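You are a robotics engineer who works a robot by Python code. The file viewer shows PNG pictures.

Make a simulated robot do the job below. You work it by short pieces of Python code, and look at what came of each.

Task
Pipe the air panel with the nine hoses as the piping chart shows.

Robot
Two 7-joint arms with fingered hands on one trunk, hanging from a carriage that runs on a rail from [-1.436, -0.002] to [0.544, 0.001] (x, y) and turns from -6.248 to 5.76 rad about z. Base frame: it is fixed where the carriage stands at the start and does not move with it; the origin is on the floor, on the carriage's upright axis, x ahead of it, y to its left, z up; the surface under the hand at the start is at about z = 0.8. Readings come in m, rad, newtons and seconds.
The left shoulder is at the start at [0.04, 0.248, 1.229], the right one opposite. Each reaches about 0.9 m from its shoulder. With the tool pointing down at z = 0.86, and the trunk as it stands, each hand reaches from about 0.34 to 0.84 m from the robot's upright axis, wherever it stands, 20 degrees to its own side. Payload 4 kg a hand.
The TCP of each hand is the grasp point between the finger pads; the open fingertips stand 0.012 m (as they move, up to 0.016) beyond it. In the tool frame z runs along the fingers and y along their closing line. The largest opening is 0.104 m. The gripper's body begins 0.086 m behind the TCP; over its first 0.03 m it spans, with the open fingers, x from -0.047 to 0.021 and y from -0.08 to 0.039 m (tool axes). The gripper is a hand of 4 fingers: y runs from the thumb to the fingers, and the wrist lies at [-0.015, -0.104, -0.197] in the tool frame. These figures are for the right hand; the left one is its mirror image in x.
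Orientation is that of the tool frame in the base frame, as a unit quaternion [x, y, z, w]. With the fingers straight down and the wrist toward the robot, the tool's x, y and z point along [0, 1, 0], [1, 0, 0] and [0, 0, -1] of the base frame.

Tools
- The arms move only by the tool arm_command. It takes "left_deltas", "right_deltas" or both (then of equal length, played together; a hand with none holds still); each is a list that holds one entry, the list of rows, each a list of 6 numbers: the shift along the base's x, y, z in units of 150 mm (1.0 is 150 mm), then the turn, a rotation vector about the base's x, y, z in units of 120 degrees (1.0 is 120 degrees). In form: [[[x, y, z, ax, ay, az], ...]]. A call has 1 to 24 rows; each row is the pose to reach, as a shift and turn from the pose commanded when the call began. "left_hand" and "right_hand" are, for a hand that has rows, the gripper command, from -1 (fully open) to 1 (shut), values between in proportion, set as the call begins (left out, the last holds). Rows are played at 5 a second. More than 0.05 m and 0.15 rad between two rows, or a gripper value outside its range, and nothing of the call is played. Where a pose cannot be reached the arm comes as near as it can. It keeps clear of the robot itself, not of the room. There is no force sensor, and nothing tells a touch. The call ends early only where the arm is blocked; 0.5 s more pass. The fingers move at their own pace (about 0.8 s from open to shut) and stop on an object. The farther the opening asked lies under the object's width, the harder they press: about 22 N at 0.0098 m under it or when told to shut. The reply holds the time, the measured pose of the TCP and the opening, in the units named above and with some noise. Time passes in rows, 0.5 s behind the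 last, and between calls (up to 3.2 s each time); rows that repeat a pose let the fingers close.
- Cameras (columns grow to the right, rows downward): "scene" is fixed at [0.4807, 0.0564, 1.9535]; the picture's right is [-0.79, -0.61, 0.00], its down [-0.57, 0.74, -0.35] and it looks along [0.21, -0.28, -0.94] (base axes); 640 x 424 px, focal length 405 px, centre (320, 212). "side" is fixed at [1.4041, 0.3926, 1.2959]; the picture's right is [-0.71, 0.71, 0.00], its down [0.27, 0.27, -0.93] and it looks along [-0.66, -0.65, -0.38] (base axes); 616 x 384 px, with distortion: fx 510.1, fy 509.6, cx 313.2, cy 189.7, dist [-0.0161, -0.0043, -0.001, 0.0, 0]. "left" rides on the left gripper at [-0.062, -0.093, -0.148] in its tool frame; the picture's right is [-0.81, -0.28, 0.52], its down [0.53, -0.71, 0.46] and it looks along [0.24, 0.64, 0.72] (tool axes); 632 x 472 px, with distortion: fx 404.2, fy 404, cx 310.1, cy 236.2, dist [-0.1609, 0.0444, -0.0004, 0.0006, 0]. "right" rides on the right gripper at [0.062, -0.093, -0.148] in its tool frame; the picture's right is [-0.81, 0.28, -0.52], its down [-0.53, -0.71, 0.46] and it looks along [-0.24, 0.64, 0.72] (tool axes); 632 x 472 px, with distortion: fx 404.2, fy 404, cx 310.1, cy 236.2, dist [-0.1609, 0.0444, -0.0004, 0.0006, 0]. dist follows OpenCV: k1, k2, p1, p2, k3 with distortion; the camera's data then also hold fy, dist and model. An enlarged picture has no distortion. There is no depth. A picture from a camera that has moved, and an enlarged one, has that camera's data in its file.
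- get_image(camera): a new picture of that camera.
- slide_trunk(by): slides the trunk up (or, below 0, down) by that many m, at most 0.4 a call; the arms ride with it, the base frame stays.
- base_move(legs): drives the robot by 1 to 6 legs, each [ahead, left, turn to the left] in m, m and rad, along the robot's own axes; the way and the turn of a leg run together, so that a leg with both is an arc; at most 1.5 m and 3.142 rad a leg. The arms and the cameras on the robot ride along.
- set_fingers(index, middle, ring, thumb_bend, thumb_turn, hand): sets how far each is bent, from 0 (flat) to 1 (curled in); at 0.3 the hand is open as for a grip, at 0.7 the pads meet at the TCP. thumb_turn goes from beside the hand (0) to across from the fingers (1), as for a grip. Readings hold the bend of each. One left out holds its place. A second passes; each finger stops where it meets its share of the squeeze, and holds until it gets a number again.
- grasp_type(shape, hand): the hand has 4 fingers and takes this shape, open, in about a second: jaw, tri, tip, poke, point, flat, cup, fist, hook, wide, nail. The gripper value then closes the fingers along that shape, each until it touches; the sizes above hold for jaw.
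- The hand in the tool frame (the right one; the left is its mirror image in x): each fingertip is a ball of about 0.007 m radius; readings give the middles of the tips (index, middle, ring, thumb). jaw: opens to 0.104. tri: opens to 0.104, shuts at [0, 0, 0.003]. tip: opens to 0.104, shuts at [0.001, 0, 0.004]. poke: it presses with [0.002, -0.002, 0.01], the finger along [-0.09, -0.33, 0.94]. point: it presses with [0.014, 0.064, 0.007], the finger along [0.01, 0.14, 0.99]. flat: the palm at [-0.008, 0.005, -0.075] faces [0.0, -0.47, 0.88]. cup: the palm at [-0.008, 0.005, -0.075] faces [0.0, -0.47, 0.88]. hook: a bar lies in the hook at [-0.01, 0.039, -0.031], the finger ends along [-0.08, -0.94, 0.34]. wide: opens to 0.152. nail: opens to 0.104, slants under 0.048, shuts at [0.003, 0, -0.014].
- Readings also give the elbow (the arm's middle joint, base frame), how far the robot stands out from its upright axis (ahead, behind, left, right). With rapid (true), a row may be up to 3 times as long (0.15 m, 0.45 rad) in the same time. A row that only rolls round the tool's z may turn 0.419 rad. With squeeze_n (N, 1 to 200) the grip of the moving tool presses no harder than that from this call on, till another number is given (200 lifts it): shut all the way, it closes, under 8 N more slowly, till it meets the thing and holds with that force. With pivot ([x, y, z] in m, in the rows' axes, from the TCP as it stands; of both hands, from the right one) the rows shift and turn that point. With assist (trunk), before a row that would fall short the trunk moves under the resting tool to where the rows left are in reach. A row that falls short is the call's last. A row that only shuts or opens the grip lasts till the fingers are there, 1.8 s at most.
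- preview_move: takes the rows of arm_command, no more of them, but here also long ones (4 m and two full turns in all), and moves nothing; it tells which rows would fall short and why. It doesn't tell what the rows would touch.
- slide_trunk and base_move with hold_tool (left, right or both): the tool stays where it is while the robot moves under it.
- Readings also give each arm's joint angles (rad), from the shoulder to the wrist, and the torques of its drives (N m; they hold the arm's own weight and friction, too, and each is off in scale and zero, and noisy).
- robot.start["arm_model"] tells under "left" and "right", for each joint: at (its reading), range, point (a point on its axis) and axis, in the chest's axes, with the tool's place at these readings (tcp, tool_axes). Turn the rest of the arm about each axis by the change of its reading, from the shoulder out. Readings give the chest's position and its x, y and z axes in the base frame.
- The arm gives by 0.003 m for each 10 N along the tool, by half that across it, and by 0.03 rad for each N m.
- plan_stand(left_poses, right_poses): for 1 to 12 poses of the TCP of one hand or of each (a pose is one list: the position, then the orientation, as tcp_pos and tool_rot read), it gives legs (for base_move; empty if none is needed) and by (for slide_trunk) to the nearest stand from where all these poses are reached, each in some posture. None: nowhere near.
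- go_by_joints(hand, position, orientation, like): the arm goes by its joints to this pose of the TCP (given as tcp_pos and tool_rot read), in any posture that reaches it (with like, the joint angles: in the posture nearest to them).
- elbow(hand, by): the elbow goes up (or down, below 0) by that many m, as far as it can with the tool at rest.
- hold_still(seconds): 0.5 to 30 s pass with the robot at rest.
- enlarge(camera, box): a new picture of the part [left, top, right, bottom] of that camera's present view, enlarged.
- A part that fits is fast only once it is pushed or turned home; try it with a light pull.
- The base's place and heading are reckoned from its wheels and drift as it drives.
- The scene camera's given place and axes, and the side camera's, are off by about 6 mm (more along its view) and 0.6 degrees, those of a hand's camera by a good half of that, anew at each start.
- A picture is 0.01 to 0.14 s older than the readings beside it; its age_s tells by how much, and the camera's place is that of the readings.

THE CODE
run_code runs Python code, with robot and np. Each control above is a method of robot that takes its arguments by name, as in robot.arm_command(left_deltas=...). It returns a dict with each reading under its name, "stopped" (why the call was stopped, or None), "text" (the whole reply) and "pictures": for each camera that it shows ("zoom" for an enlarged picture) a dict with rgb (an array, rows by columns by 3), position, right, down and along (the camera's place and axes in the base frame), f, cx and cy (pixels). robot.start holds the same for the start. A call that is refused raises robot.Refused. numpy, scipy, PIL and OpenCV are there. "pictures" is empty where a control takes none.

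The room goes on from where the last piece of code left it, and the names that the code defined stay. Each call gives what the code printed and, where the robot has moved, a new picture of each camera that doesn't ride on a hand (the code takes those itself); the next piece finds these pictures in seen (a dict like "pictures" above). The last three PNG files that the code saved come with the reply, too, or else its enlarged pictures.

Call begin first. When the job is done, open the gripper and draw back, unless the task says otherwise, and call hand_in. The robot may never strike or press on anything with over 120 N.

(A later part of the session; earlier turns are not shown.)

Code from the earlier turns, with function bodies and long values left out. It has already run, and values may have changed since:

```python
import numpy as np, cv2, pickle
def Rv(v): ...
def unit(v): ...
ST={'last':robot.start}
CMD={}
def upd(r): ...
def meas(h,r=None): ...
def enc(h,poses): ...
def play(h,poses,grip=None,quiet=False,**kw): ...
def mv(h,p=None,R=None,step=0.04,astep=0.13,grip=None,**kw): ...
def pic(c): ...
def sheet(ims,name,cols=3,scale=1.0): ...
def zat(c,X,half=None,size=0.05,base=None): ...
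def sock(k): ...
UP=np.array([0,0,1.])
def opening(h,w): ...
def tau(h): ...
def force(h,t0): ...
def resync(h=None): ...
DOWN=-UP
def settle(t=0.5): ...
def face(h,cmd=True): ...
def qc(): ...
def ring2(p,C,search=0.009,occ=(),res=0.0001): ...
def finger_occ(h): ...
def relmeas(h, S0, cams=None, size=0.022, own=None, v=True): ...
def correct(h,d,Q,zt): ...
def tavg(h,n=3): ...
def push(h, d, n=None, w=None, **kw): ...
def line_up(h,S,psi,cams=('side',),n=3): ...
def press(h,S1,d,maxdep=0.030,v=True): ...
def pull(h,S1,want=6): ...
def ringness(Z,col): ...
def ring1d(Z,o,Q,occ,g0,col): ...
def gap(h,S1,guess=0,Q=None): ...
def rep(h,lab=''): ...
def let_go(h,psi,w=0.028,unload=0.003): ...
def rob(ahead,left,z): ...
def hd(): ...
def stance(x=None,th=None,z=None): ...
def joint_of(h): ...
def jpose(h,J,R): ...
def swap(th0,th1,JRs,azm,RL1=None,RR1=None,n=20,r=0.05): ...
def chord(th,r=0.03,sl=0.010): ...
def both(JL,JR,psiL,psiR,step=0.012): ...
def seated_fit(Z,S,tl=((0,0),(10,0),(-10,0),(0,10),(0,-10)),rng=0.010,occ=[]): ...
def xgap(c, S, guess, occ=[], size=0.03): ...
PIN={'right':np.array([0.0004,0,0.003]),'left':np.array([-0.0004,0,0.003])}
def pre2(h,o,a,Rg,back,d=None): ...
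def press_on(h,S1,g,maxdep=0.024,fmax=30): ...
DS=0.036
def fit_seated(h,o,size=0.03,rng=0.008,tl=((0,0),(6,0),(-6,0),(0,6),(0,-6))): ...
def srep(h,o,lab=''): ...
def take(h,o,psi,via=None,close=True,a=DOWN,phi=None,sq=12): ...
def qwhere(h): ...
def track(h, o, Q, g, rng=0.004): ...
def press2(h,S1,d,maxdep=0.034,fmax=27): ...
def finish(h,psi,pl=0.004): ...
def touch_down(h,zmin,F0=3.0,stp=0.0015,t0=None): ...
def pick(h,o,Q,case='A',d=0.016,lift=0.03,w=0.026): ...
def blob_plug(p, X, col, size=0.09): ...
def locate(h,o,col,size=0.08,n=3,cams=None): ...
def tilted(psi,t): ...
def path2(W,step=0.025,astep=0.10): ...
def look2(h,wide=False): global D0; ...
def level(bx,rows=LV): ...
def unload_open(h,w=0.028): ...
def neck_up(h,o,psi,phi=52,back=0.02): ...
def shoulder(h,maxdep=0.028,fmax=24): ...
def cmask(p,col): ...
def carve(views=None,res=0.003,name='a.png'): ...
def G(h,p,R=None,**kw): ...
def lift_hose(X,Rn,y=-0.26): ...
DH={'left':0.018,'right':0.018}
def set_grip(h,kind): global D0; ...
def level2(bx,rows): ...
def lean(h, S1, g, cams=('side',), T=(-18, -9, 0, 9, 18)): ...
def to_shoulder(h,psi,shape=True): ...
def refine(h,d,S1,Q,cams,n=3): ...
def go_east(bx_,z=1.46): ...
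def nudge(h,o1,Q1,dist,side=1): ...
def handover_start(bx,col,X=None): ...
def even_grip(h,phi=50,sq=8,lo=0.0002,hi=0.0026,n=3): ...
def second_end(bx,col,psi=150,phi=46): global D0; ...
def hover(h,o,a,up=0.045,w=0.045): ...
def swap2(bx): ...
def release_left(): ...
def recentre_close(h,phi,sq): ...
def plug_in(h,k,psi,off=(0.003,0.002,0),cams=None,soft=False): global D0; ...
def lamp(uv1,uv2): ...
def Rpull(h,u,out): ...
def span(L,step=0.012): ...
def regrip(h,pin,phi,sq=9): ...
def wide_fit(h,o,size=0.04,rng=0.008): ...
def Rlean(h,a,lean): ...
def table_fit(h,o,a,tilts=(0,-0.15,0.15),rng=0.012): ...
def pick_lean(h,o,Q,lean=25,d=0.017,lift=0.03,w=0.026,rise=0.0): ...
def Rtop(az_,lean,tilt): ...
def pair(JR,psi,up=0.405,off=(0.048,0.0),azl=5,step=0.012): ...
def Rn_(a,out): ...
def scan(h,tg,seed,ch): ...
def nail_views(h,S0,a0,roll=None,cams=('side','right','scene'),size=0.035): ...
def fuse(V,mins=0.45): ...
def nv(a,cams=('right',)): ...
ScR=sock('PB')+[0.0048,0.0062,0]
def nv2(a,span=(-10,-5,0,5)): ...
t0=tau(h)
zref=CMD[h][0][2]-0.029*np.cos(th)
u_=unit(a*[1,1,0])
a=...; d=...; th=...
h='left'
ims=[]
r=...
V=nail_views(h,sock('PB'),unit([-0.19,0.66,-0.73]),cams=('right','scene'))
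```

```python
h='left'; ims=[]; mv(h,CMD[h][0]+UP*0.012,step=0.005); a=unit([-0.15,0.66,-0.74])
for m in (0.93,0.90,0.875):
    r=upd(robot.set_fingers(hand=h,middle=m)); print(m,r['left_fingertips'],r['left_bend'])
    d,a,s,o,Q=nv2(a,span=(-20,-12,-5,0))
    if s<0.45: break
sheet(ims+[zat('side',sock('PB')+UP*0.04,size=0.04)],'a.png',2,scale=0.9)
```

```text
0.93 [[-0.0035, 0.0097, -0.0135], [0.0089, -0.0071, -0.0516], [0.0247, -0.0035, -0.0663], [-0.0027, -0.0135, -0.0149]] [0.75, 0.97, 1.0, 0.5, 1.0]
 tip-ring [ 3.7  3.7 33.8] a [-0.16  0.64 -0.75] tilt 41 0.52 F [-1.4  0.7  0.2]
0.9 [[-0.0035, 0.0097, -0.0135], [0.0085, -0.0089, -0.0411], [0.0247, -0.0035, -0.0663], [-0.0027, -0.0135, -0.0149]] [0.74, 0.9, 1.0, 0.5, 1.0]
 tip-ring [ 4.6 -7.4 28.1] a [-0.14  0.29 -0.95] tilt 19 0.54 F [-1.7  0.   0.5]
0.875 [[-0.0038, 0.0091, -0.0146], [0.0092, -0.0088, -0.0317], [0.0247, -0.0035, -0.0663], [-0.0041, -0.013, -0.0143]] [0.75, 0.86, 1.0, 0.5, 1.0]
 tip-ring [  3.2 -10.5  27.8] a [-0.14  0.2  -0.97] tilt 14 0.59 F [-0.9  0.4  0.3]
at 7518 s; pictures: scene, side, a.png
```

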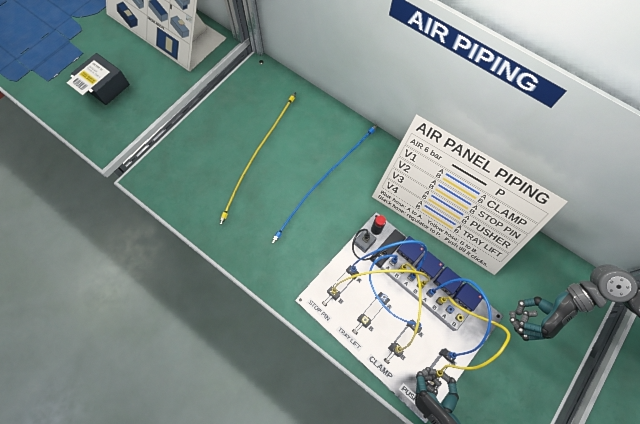

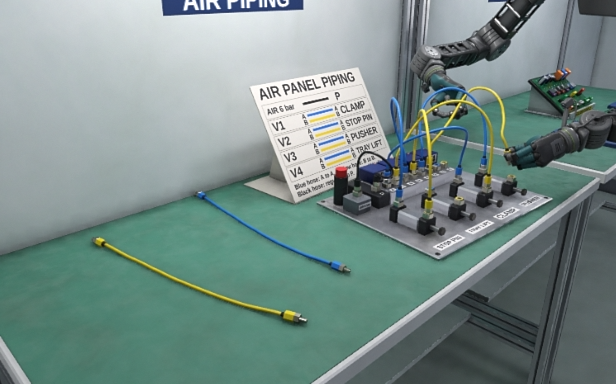

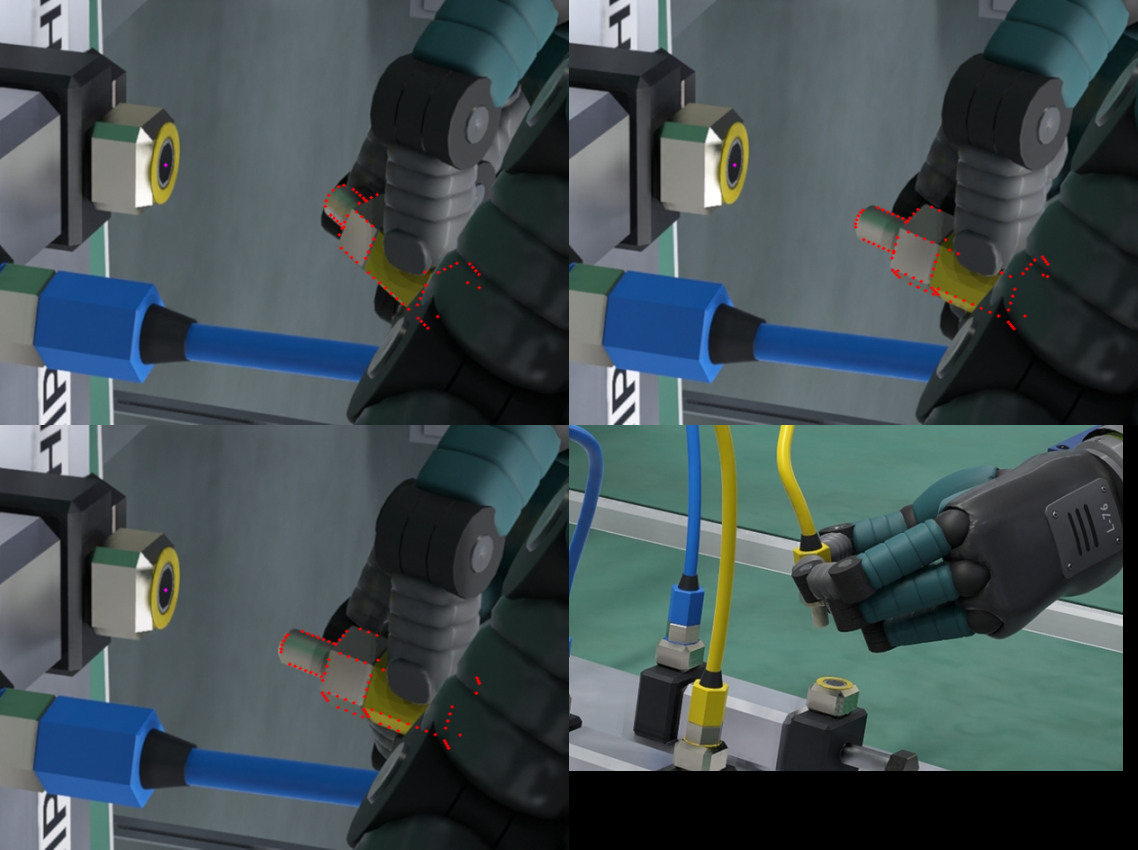

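```python
ims=[]
r=upd(robot.set_fingers(hand=h,middle=0.855)); print(r['left_fingertips'],r['left_bend'])
def nv3(a):
    V=nail_views(h,sock('PB'),a,cams=('right','side'),size=0.03); ims.extend(v[6] for v in V.values()); d,a=fuse(V,0.4); return d,a
def ncorr(d,a,dz):
    x,R=CMD[h]; T=x+R@PIN[h]+a*0.029; ax=np.cross(a,DOWN); Rr=Rv(unit(ax)*np.arcsin(min(1,np.linalg.norm(ax)))*0.9)
    mv(h,T-d*[1,1,0]+DOWN*(d[2]-dz)+Rr@(x-T),Rr@R,step=0.004,astep=0.03); settle(0.8); return Rr@a
d,a,s,o,Q=nv2(a,span=(-12,-6,0)); a=ncorr(d,a,0.010); d,a=nv3(a); print(ST['last']['left_joint angles'])
sheet(ims[-3:],'a.png',3,scale=0.85)
```

```text
[[-0.0037, 0.0078, -0.0151], [0.01, -0.0183, -0.0324], [0.0247, -0.0035, -0.0663], [-0.0051, -0.0147, -0.0142]] [0.75, 0.87, 1.0, 0.5, 1.0]
 tip-ring [  2.  -11.4  26.7] a [-0.21  0.09 -0.97] tilt 13 0.51 F [-1.   0.4  0.5]
right ring [4.3 6.1 0. ] 0.9 tip-ring [-1.2 -3.8  9.9] a [-0.03 -0.03 -1.  ] 0.76 pin off [ 0.5  1.5 -2.3]
side ring [-0.5  0.   0. ] 0.58 tip-ring [ 5.8 -0.8 11.2] a [ 0.01 -0.02 -1.  ] 0.66 pin off [ 1.3 -2.  -0.9]
 fused [-0.5 -2.9  9.5] a [-0.02 -0.03 -1.  ] tilt 2
[-0.295, -0.009, -0.367, 1.525, 0.255, 0.206, 0.916]
at 7523 s; pictures: scene, side, a.png
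```

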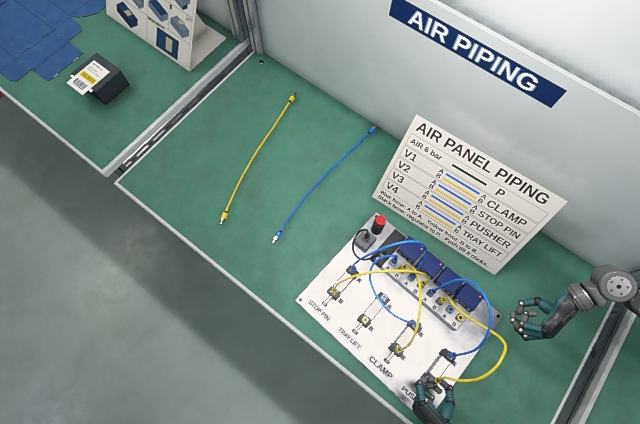

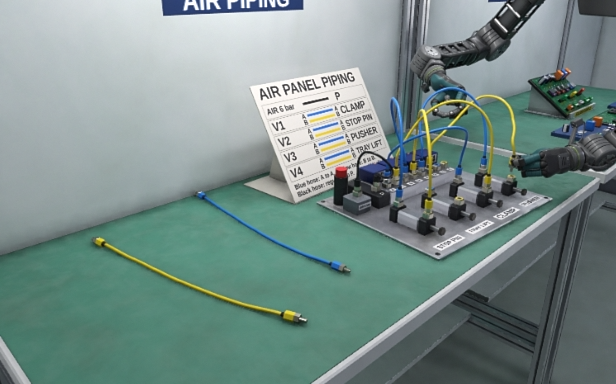

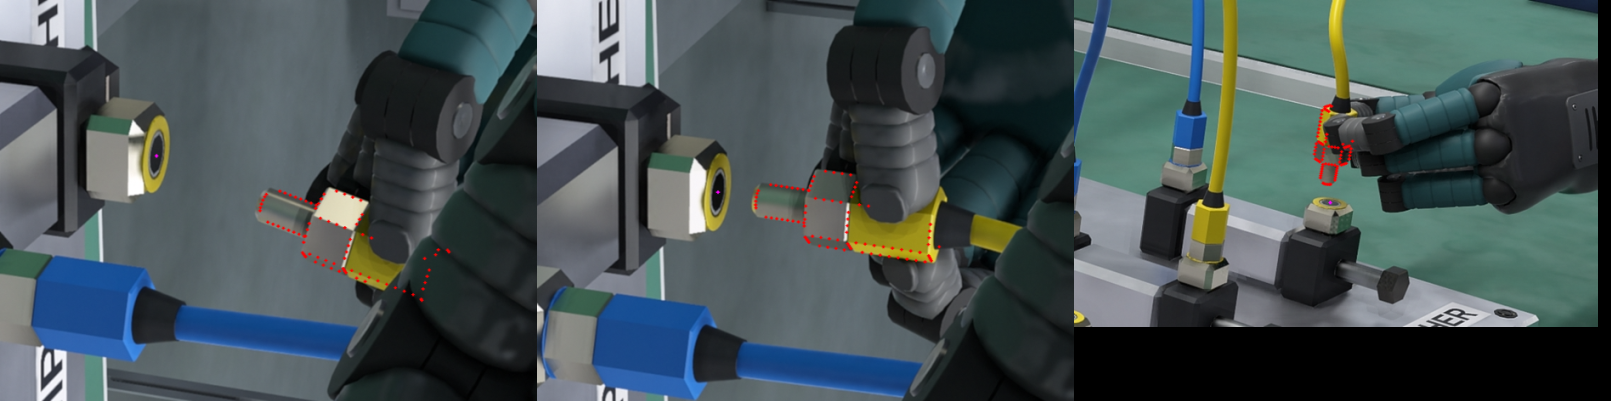

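```python
ims=[]
for i in range(3):
    push(h,-d*[1,1,0]*0.95+DOWN*(d[2]-0.003),n=4); settle(0.7); d,a=nv3(a)
    if np.hypot(*d[:2])<0.0009: break
if np.hypot(*d[:2])<0.0013:
    push(h,-d*[1,1,0]*0.7+DOWN*(d[2]-0.001),n=2); settle(0.4); t0=tau(h); ST['t00']=t0; ST['xm0']=meas(h)[0]; ST['xc0']=CMD[h][0].copy()
    for stp in (0.004,0.003,0.003,0.002):
        push(h,DOWN*stp,n=3); d,a,s,o,Q=nv2(a,span=(-5,0,5)); F=force(h,t0)
        if F[2]>9 or d[2]<-0.006 or s<0.4: break
sheet(ims[-6:],'a.png',3,scale=0.85)
```

```text
right ring [4.3 6.  0. ] 0.87 tip-ring [-0.5 -1.6  4.1] a [-0.03 -0.04 -1.  ] 0.73 pin off [-0.7  2.4 -1.6]
side ring [-0.   0.2  0. ] 0.64 tip-ring [5.6 1.5 5.6] a [-0.   -0.02 -1.  ] 0.67 pin off [ 0.3 -0.9 -0.1]
 fused [ 0.1 -0.6  3.7] a [-0.02 -0.04 -1.  ] tilt 2
 tip-ring [-0.7 -0.6 -1.5] a [-0.02  0.01 -1.  ] tilt 1 0.73 F [-2.5  1.3  4.1]
 tip-ring [-0.1  0.3 -3.2] a [-0.04  0.   -1.  ] tilt 2 0.7 F [-4.3  2.8  7.5]
 tip-ring [-0.8  1.2 -7.5] a [-0.08 -0.11 -0.99] tilt 8 0.72 F [-3.   3.8  9.2]
at 7528 s; pictures: scene, side, a.png
```

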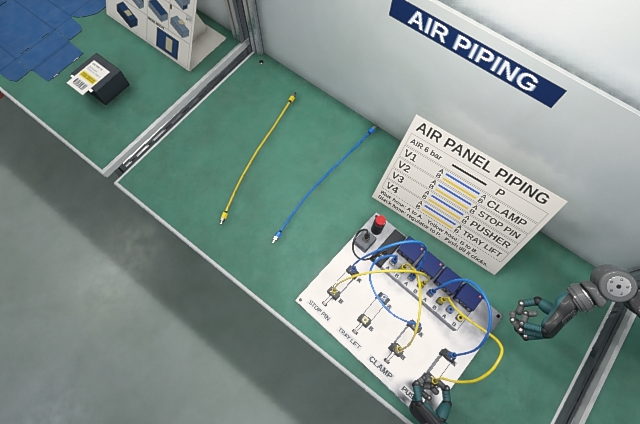

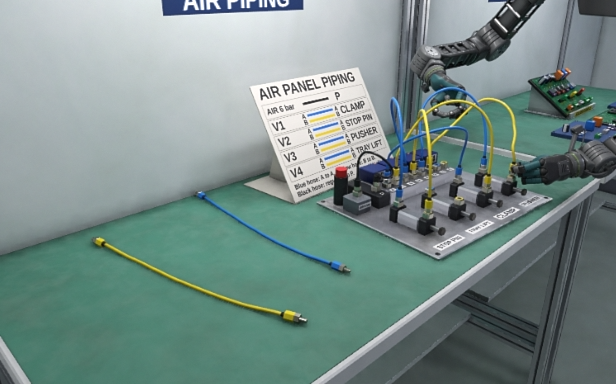

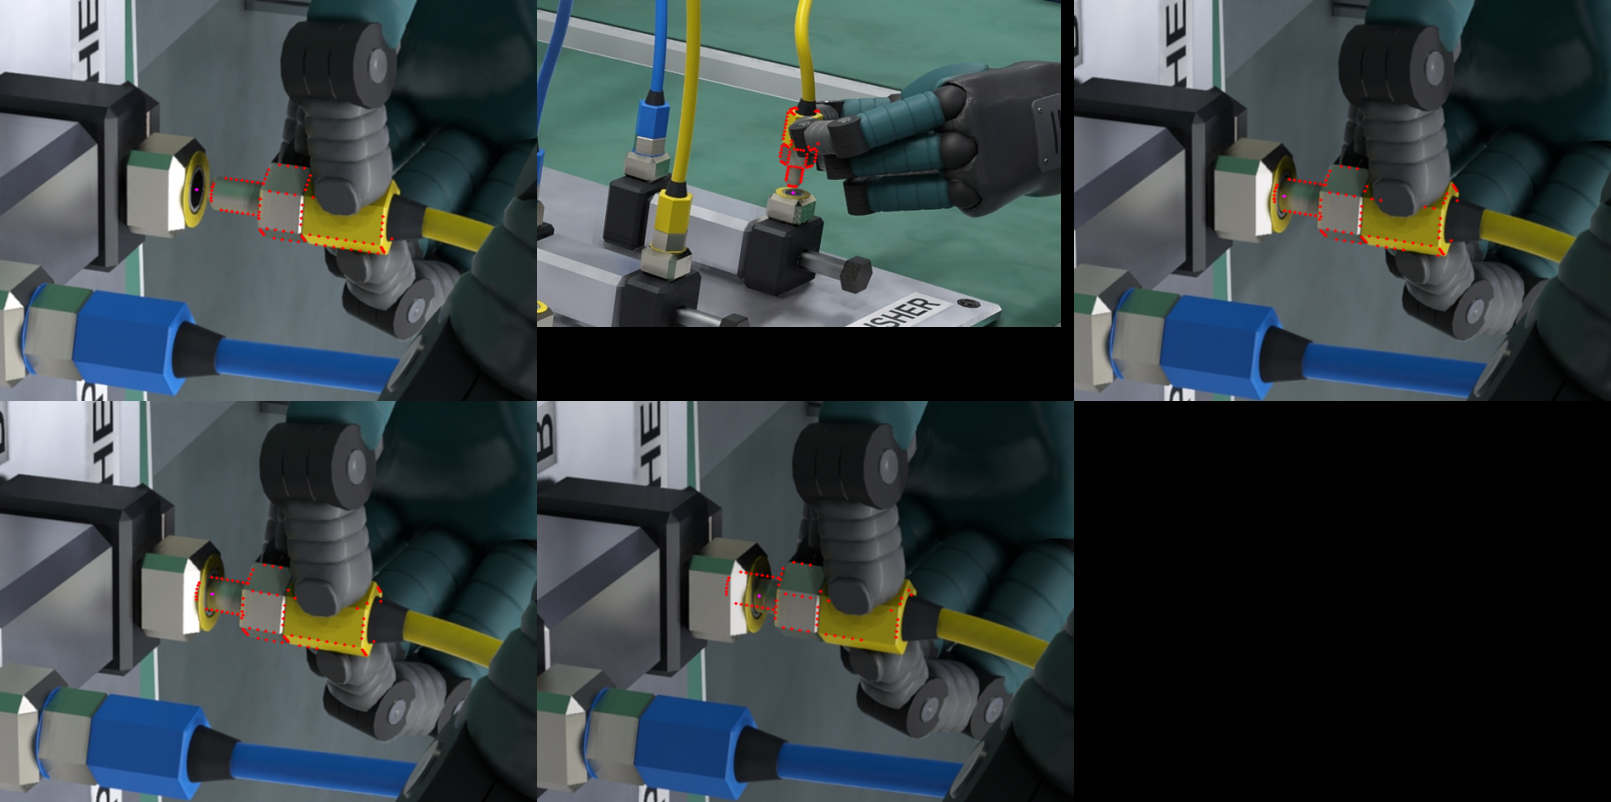

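```python
import inspect
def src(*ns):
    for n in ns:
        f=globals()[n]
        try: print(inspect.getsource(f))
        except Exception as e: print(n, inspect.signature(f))
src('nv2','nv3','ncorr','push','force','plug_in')
```

```text
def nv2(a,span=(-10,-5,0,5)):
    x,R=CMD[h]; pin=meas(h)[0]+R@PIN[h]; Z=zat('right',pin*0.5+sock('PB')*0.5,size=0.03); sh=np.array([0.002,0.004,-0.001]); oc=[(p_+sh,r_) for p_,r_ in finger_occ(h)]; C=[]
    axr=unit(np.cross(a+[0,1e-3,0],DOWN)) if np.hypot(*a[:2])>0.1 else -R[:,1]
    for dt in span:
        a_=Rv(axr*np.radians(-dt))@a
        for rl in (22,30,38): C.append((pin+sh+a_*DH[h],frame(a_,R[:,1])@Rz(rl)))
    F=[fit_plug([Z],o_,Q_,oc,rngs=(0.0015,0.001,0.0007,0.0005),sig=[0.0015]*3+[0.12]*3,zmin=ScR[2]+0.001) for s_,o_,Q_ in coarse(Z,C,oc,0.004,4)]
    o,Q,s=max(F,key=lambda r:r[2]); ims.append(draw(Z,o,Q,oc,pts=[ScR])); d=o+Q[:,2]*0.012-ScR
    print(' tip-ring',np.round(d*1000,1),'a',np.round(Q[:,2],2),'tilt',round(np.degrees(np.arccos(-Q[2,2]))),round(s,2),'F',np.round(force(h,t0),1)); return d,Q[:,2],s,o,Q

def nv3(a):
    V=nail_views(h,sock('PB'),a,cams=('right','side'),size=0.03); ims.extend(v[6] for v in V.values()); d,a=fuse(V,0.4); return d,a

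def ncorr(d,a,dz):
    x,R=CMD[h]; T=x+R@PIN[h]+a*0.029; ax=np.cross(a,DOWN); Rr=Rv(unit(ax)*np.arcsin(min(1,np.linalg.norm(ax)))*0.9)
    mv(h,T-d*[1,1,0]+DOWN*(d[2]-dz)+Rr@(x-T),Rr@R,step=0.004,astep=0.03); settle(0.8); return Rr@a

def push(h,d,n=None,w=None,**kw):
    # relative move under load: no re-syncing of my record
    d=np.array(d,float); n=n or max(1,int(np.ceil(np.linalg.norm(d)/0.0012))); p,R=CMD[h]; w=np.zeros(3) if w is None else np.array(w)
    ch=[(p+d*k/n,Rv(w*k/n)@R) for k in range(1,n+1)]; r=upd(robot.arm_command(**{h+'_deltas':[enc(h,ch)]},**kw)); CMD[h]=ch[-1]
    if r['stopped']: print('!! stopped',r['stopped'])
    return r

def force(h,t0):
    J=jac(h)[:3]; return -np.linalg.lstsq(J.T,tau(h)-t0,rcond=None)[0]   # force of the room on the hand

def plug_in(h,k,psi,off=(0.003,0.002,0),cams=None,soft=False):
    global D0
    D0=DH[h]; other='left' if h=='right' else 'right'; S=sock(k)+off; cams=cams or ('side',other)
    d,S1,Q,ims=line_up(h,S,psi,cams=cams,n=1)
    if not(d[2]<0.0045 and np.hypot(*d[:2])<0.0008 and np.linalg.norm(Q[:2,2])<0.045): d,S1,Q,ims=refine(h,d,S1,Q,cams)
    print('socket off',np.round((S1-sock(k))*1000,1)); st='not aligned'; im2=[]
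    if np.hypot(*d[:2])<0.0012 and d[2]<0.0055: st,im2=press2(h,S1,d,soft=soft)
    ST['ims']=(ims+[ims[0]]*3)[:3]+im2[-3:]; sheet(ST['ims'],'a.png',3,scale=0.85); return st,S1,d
at 7528 s; pictures: none, as the robot has not moved
```

```python
S=sock('PB')
ims=[zat('right',S+UP*0.015,size=0.04),zat('left',S+UP*0.015,size=0.04),zat('side',S+UP*0.02,size=0.05),pic('right'),pic('side'),pic('scene')]
sheet(ims,'a.png',cols=3,scale=0.8)
print(force('left',ST['t00']), meas('left')[0], CMD['left'][0], ST['xm0'], ST['xc0'])
```

```text
[-3.0264  3.7552  9.2064] [ 0.2327 -0.1066  0.8727] [ 0.2323 -0.1061  0.8719] [ 0.231  -0.1064  0.8815] [ 0.2323 -0.1061  0.8819]
at 7528 s; pictures: a.png
```

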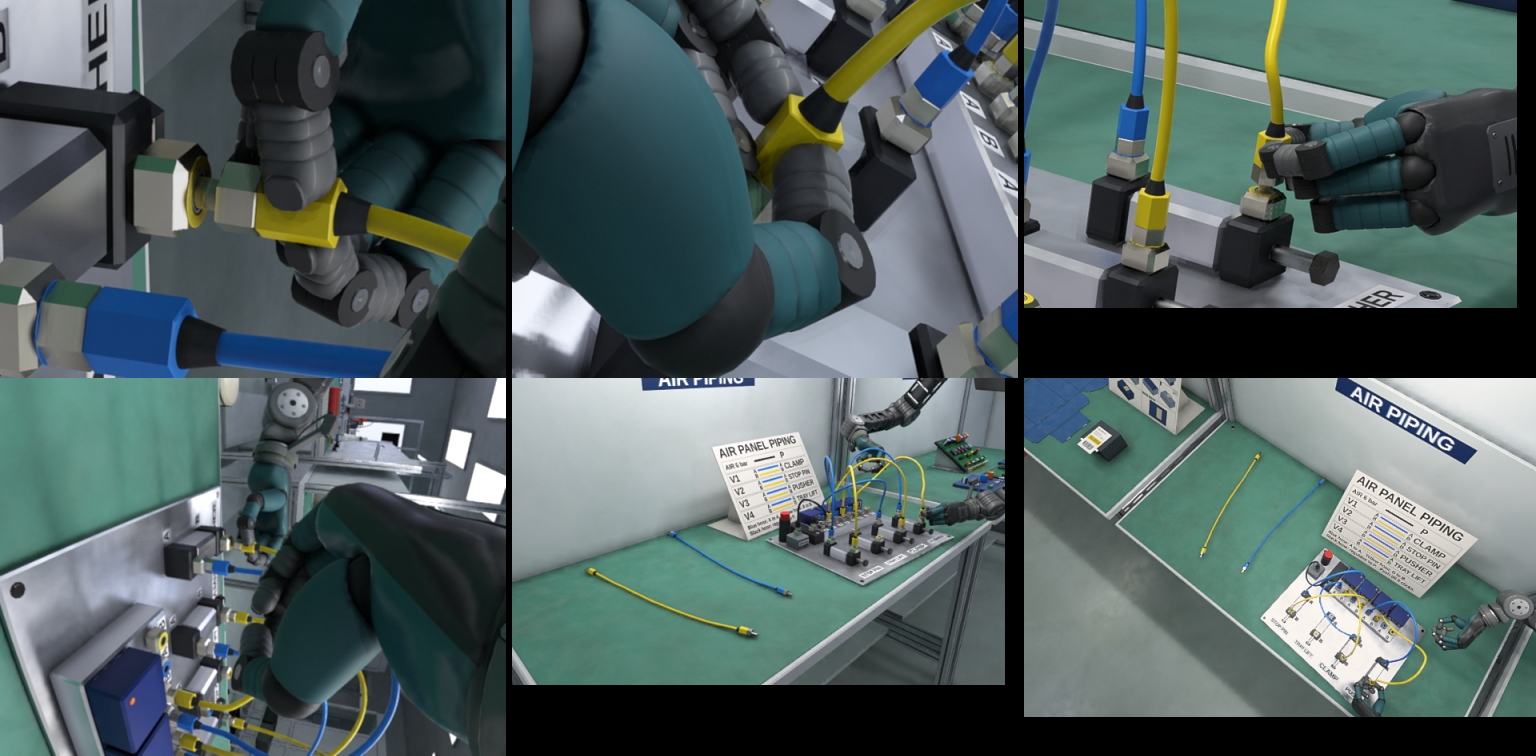

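```python
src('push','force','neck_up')
h='left'; ims=[]
a=np.array([-0.08,-0.11,-0.99]); a=unit(a)
push(h,[-0.0012,-0.0018,0],n=3); settle(0.5)
d,a,s,o,Q=nv2(a,span=(-5,0,5))
push(h,DOWN*0.002,n=3); settle(0.5)
d,a,s,o,Q=nv2(a,span=(-5,0,5))
print((meas(h)[0]-ST['xm0'])*1000)
ims.append(zat('side',S+UP*0.02,size=0.035))
sheet(ims,'a.png',cols=3,scale=0.8)
```

```text
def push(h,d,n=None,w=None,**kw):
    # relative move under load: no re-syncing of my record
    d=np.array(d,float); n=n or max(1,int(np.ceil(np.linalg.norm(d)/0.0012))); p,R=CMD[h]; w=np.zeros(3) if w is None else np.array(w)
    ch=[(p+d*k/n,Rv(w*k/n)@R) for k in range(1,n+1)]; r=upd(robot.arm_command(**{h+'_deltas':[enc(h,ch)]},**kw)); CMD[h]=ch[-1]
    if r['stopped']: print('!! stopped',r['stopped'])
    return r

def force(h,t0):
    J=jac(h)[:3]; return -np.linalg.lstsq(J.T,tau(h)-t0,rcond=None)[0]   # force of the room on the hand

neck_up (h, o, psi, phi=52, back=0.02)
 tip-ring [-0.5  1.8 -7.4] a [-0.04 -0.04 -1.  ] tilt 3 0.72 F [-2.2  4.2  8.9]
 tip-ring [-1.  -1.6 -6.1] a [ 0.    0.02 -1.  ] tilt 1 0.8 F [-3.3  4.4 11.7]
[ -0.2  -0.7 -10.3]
at 7531 s; pictures: scene, side, a.png
```

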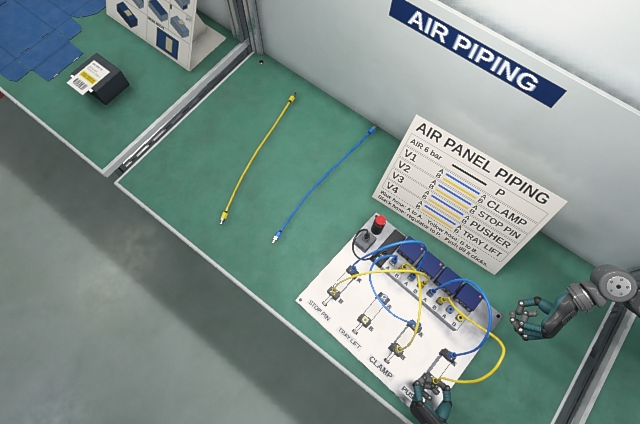

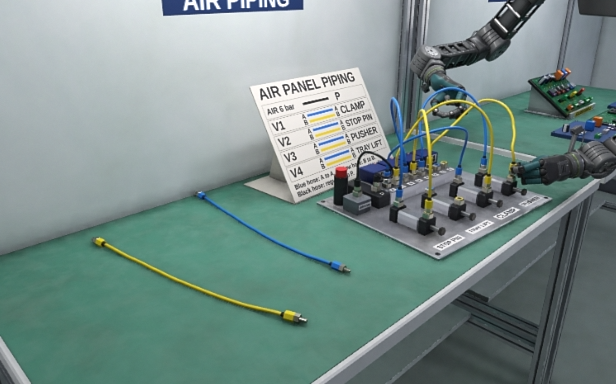

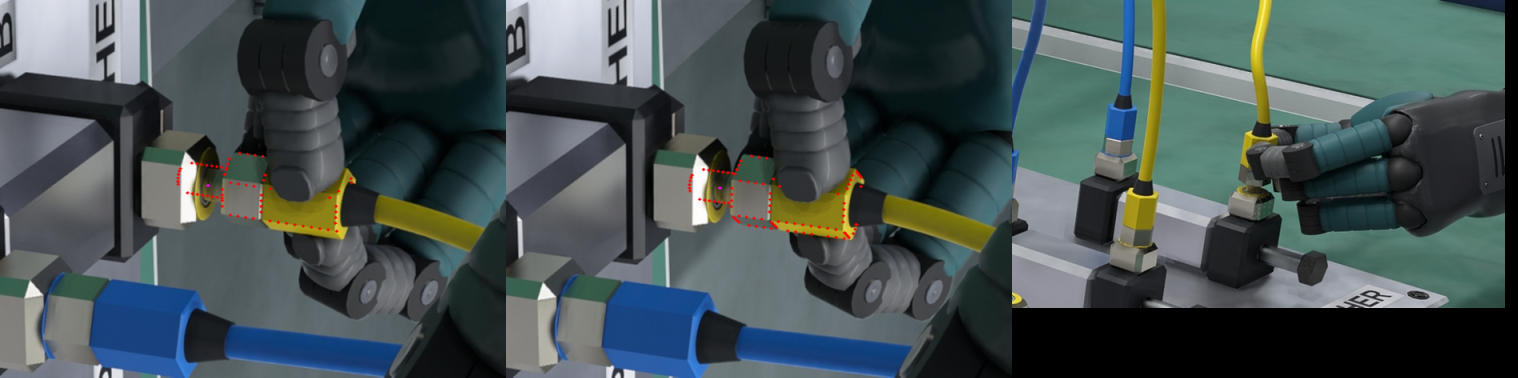

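```python
ims=[]
for i in range(4):
    push(h,DOWN*0.002,n=3); settle(0.5)
    d,a,s,o,Q=nv2(a,span=(-5,0,5)); F=force(h,t0)
    print('   moved',np.round((meas(h)[0]-ST['xm0'])*1000,1), 'tips',np.round(np.array(ST['last']['left_fingertips'])*1000,1)[[0,3]].tolist())
    if d[2]<-0.0105 or F[2]>24 or s<0.5 or a[2]>-0.98: break
ims.append(zat('side',S+UP*0.02,size=0.035)); ims.append(zat('left',S+UP*0.02,size=0.035))
sheet(ims,'a.png',cols=3,scale=0.8)
```

```text
tip-ring [-0.2  0.3 -6.8] a [ 0.    0.02 -1.  ] tilt 1 0.74 F [-3.4  4.3 12.3]
   moved [ -0.3  -0.7 -10.7] tips [[-3.7, 7.8, -15.1], [-6.1, -14.6, -13.4]]
 tip-ring [ 0.1  1.3 -7.8] a [-0.03  0.03 -1.  ] tilt 3 0.73 F [-5.7  5.2 13.9]
   moved [  1.4  -1.3 -13.9] tips [[-3.7, 7.8, -15.1], [-6.1, -14.6, -13.4]]
 tip-ring [-0.1  0.9 -7.8] a [-0.04  0.04 -1.  ] tilt 3 0.67 F [-5.9  6.2 13.9]
   moved [  0.6  -0.7 -14.7] tips [[-3.7, 7.8, -15.1], [-6.1, -14.6, -13.4]]
 tip-ring [ -0.4   1.5 -16.8] a [-0.03  0.06 -1.  ] tilt 4 0.51 F [-5.2  5.9 17.6]
   moved [  1.1  -1.8 -16. ] tips [[-3.7, 7.8, -15.1], [-7.2, -13.9, -14.1]]
at 7537 s; pictures: scene, side, a.png
```

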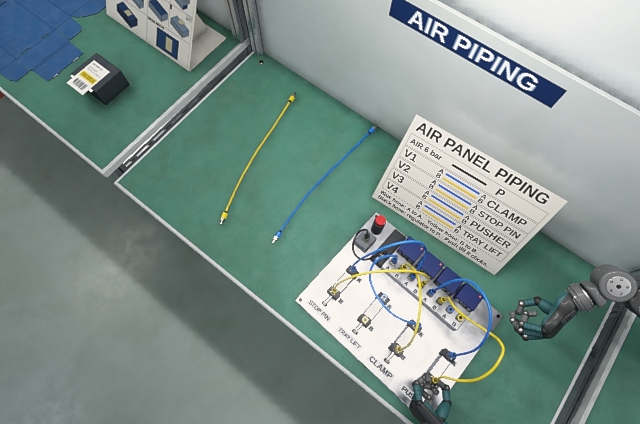

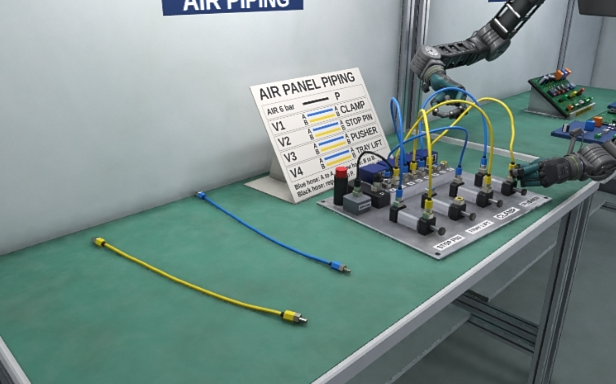

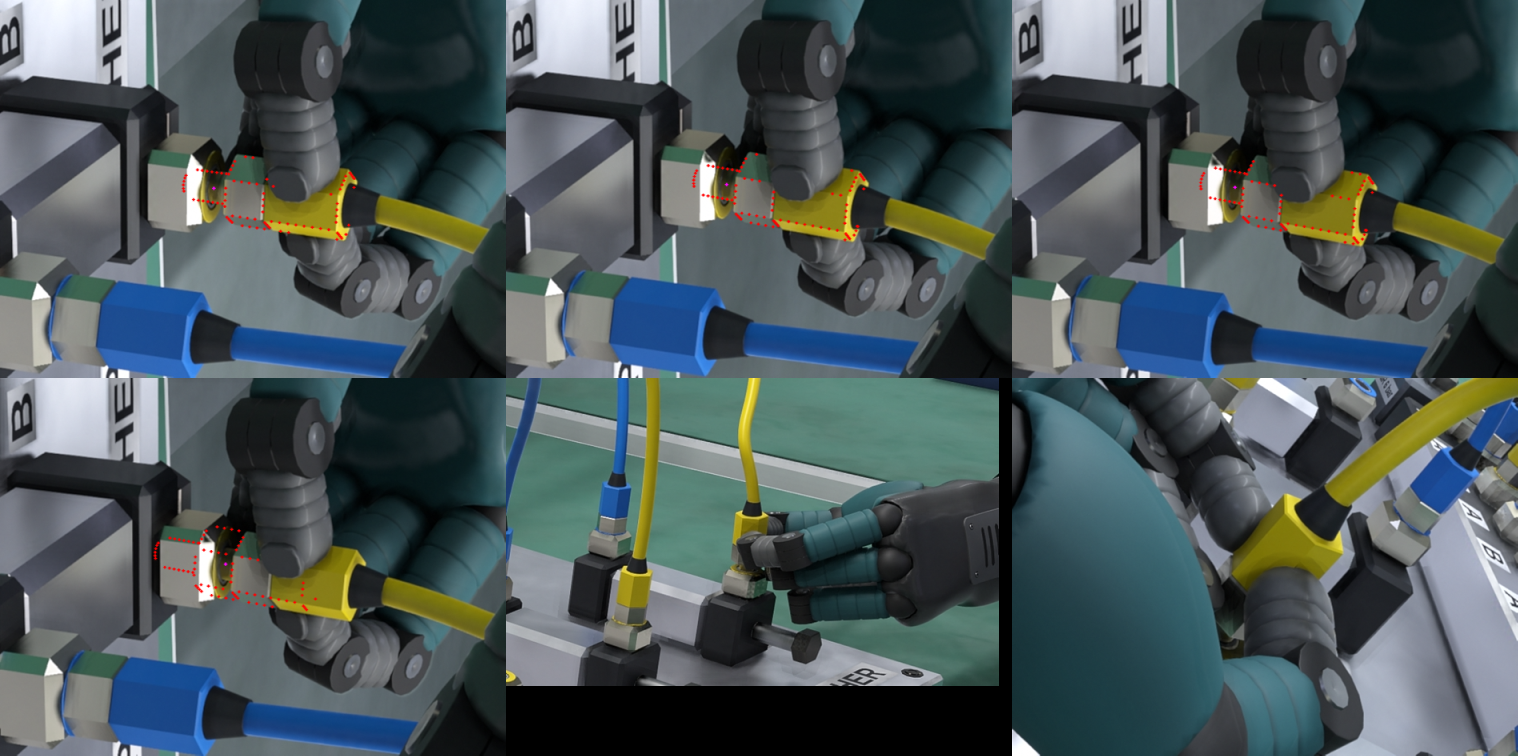

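```python
print('DS',DS,'PIN',PIN['left'],'DH',DH['left'],'ScR',ScR, 'R',np.round(CMD['left'][1],2))
xm=meas(h)[0]; push(h,xm+ST['xc0']-ST['xm0']-CMD[h][0],n=5); settle(0.4); print('F',np.round(force(h,t0),1))
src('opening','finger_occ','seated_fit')
print(ST['last']['left_fingertips'], {k:v for k,v in ST['last'].items() if 'left' in k and ('bend' in k or 'open' in k or 'finger' in k)})
```

```text
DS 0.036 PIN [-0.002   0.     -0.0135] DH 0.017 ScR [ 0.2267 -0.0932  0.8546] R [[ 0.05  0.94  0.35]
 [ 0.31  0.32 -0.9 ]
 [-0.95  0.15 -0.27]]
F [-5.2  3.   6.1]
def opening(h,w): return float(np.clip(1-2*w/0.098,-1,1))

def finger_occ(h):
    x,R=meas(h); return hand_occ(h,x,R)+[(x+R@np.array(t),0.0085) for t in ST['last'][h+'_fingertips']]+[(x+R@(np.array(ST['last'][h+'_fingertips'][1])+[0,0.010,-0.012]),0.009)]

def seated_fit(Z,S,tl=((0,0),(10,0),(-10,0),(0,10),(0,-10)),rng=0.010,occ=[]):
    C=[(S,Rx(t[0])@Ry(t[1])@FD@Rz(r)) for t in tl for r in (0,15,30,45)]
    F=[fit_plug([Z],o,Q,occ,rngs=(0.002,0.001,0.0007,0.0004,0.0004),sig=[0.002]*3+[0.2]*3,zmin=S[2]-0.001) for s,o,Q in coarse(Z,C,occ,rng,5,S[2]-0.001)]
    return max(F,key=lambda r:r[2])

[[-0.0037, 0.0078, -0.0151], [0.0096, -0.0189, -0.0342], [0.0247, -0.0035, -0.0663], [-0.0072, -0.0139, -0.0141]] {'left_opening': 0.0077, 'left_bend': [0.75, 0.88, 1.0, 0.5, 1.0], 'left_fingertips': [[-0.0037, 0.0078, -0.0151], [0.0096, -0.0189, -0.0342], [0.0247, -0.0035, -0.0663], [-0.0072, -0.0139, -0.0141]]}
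at 7539 s; pictures: scene, side
```

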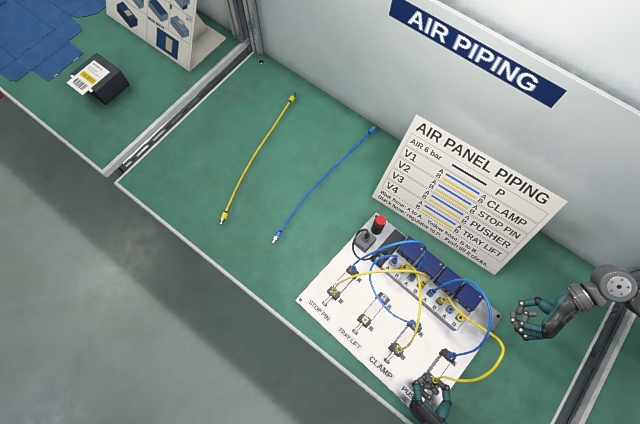

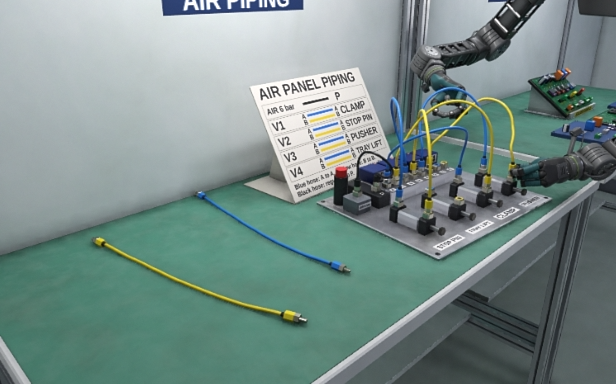

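```python
push(h,UP*0.0015,n=2); settle(0.3)
xm,Rm=meas(h); ft=np.array(ST['last']['left_fingertips']); Pn=xm+Rm@((ft[0]+ft[3])/2); print('pinch',np.round(Pn,4),'F',np.round(force(h,t0),1))
upd(robot.arm_command(left_deltas=[enc(h,[CMD[h]]*4)],left_hand=opening(h,0.026))); settle(0.5); resync(h)
print(ST['last']['left_fingertips'], ST['last']['left_bend'])
ims=[zat('right',S+UP*0.02,size=0.035),zat('side',S+UP*0.02,size=0.035),zat('left',S+UP*0.02,size=0.035)]
sheet(ims,'a.png',cols=3,scale=0.8)
```

```text
pinch [ 0.2231 -0.0975  0.8733] F [-5.4  2.6  2.7]
[[-0.0016, 0.0205, -0.0142], [0.0093, -0.0037, -0.0474], [0.0253, -0.0065, -0.0554], [-0.0019, -0.0215, -0.0144]] [0.71, 0.93, 0.95, 0.5, 1.0]
at 7542 s; pictures: scene, side, a.png
```

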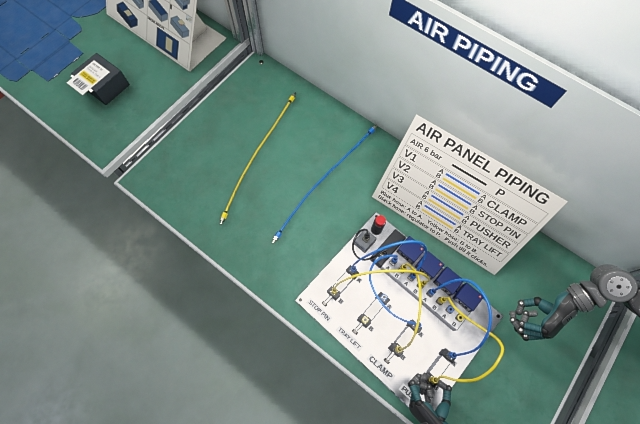

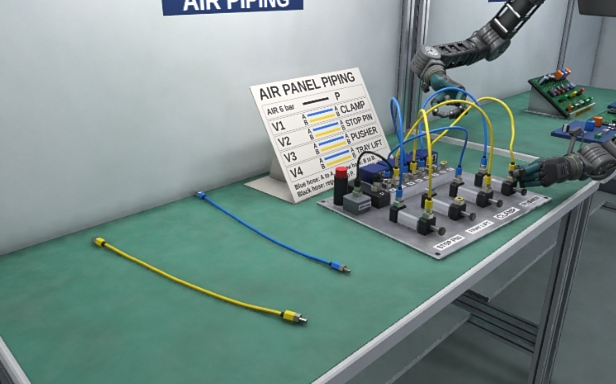

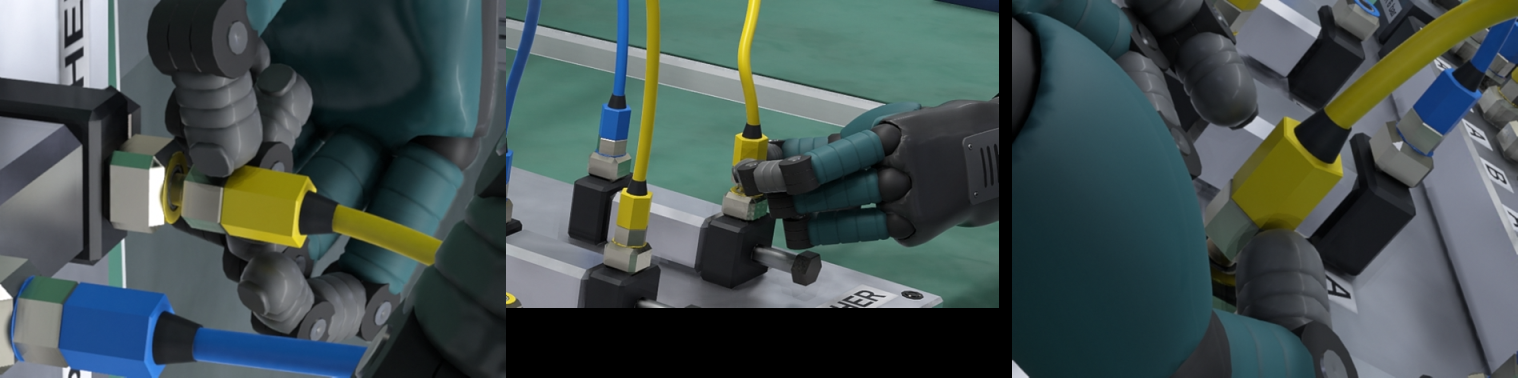

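```python
x,R=CMD[h]; tgt=np.array([0.2235,-0.0975,0.8956]); G(h,tgt-R@np.array([-0.0018,0,-0.0143]),step=0.006); settle(0.6)
o,Q,s,g,im=fit_seated(h,np.array([0.2235,-0.0975,0.8586]),size=0.035)
ims=[zat('right',S+UP*0.025,size=0.035),zat('side',S+UP*0.025,size=0.035),im]
sheet(ims,'a.png',cols=3,scale=0.8)
```

```text
plug [ 0.2214 -0.1027  0.8591] tilt [-8.7  1.9] 0.91 gap -1.5 0.0 neck in tool [-4.5  2.1 -6. ]
at 7544 s; pictures: scene, side, a.png
```

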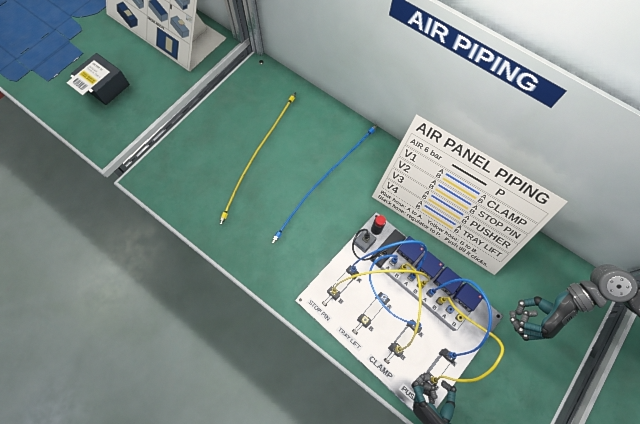

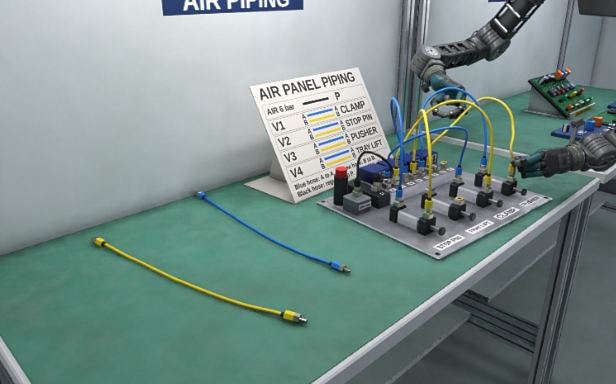

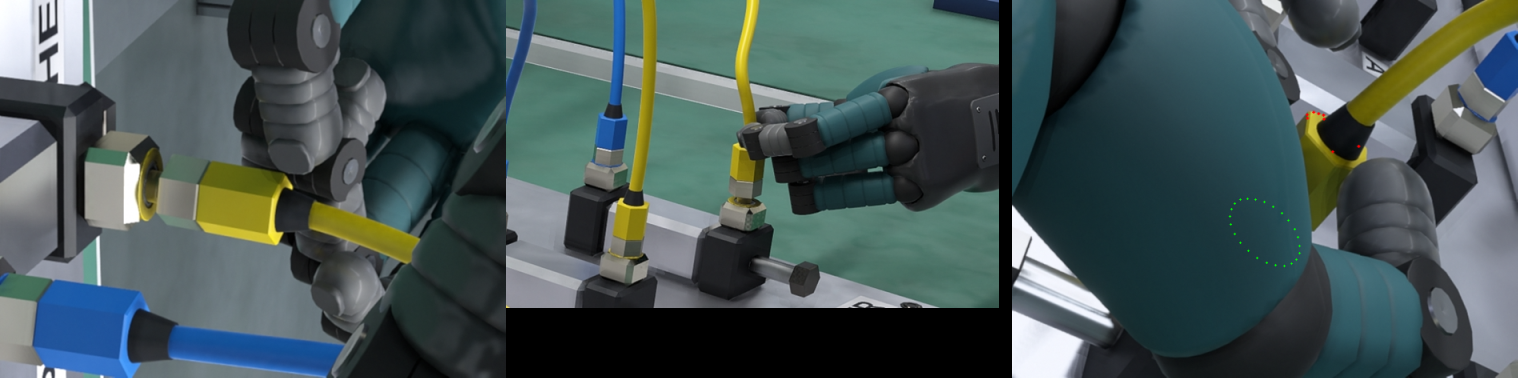

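```python
x,R=CMD[h]; mv(h,x+R[:,2]*np.array([1,1,0])*0.0015+UP*0.0005,step=0.003); settle(0.3)
play(h,[CMD[h]]*3,grip=opening(h,0.014)); play(h,[CMD[h]]*3,grip=opening(h,0.008)); settle(0.5)
ST['t00']=t0=tau(h); ST['xm0']=meas(h)[0]; ST['xc0']=CMD[h][0].copy()
def lookPB():
    ims.append(zat('right',S+UP*0.02,size=0.03)); ft=np.array(ST['last']['left_fingertips'])
    print('F',np.round(force(h,t0),1),'moved',np.round((meas(h)[0]-ST['xm0'])*1000,1),'tips',np.round(ft[[0,3]]*1000,1).tolist())
ims=[]; lookPB()
push(h,DOWN*0.003,n=2); push(h,[0,0,0],n=3,squeeze_n=200,left_hand=1.0); settle(0.3); lookPB()
push(h,DOWN*0.003,n=3); settle(0.3); lookPB()
ims.append(zat('side',S+UP*0.025,size=0.035)); ims.append(zat('left',S+UP*0.03,size=0.035))
sheet(ims,'a.png',cols=3,scale=0.8)
```

```text
F [-0. -0. -0.] moved [0. 0. 0.] tips [[-2.8, 11.9, -13.1], [-2.0, -12.2, -14.6]]
F [-3.1  2.1  5.5] moved [ 0.4 -0.8 -3.5] tips [[-4.3, 6.2, -14.4], [-3.0, -11.5, -16.2]]
F [-4.4  3.3 10. ] moved [ 0.4 -0.5 -3.8] tips [[-4.3, 6.2, -14.4], [-3.0, -11.5, -16.2]]
at 7553 s; pictures: scene, side, a.png
```

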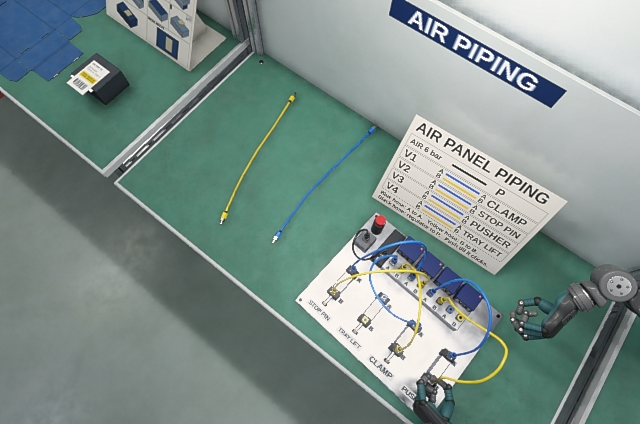

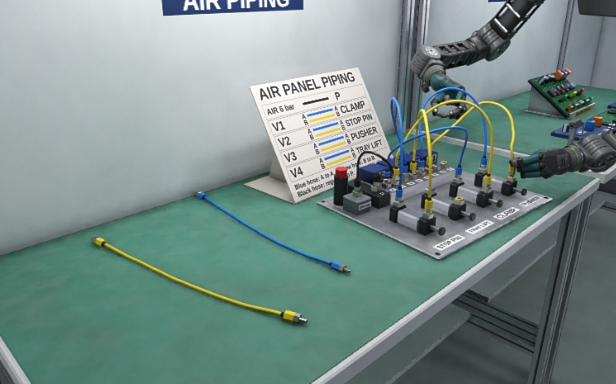

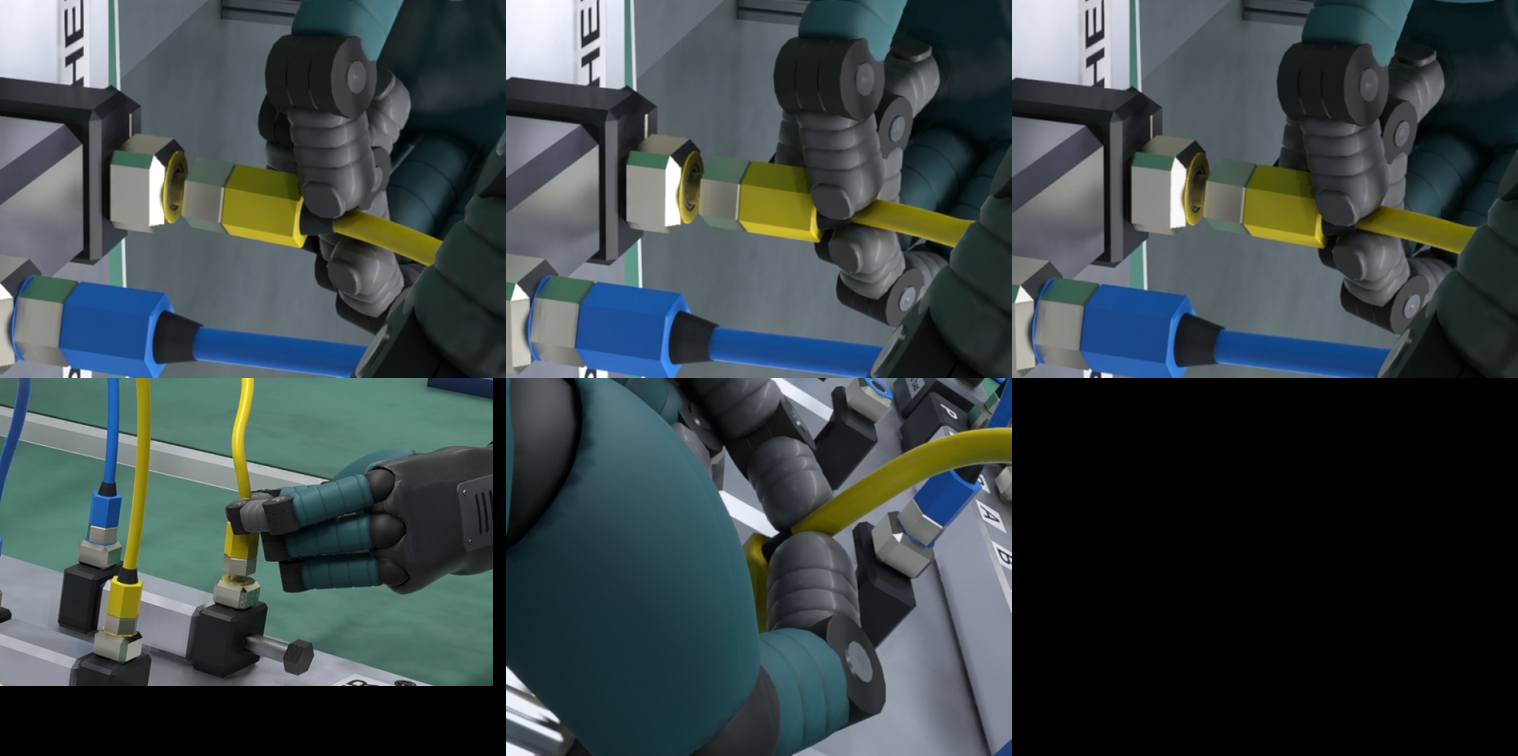

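```python
ims=[]
for i in range(4):
    push(h,DOWN*0.003,n=3); settle(0.3); lookPB(); F=force(h,t0); ft=np.array(ST['last']['left_fingertips'])
    if F[2]>24 or ft[0,1]-ft[3,1]>0.021 or (meas(h)[0]-ST['xm0'])[2]<-0.010: break
ims.append(zat('side',S+UP*0.025,size=0.035)); ims.append(zat('left',S+UP*0.03,size=0.035))
sheet(ims,'a.png',cols=3,scale=0.8)
```

```text
F [-5.3  3.3 13.9] moved [ 1.3 -1.6 -3.3] tips [[-4.3, 6.2, -14.4], [-3.0, -11.5, -16.2]]
F [-8.5  6.2 22. ] moved [ 2.3 -1.3 -4.7] tips [[-4.3, 6.2, -14.4], [-3.0, -11.5, -16.2]]
F [-9.2  5.8 19.3] moved [ 1.4 -0.5 -8.9] tips [[-4.3, 6.2, -14.4], [-3.0, -11.5, -16.2]]
F [-10.5   8.1  25.2] moved [ 1.7 -0.8 -9.4] tips [[-4.3, 6.2, -14.4], [-4.4, -11.1, -16.1]]
at 7558 s; pictures: scene, side, a.png
```

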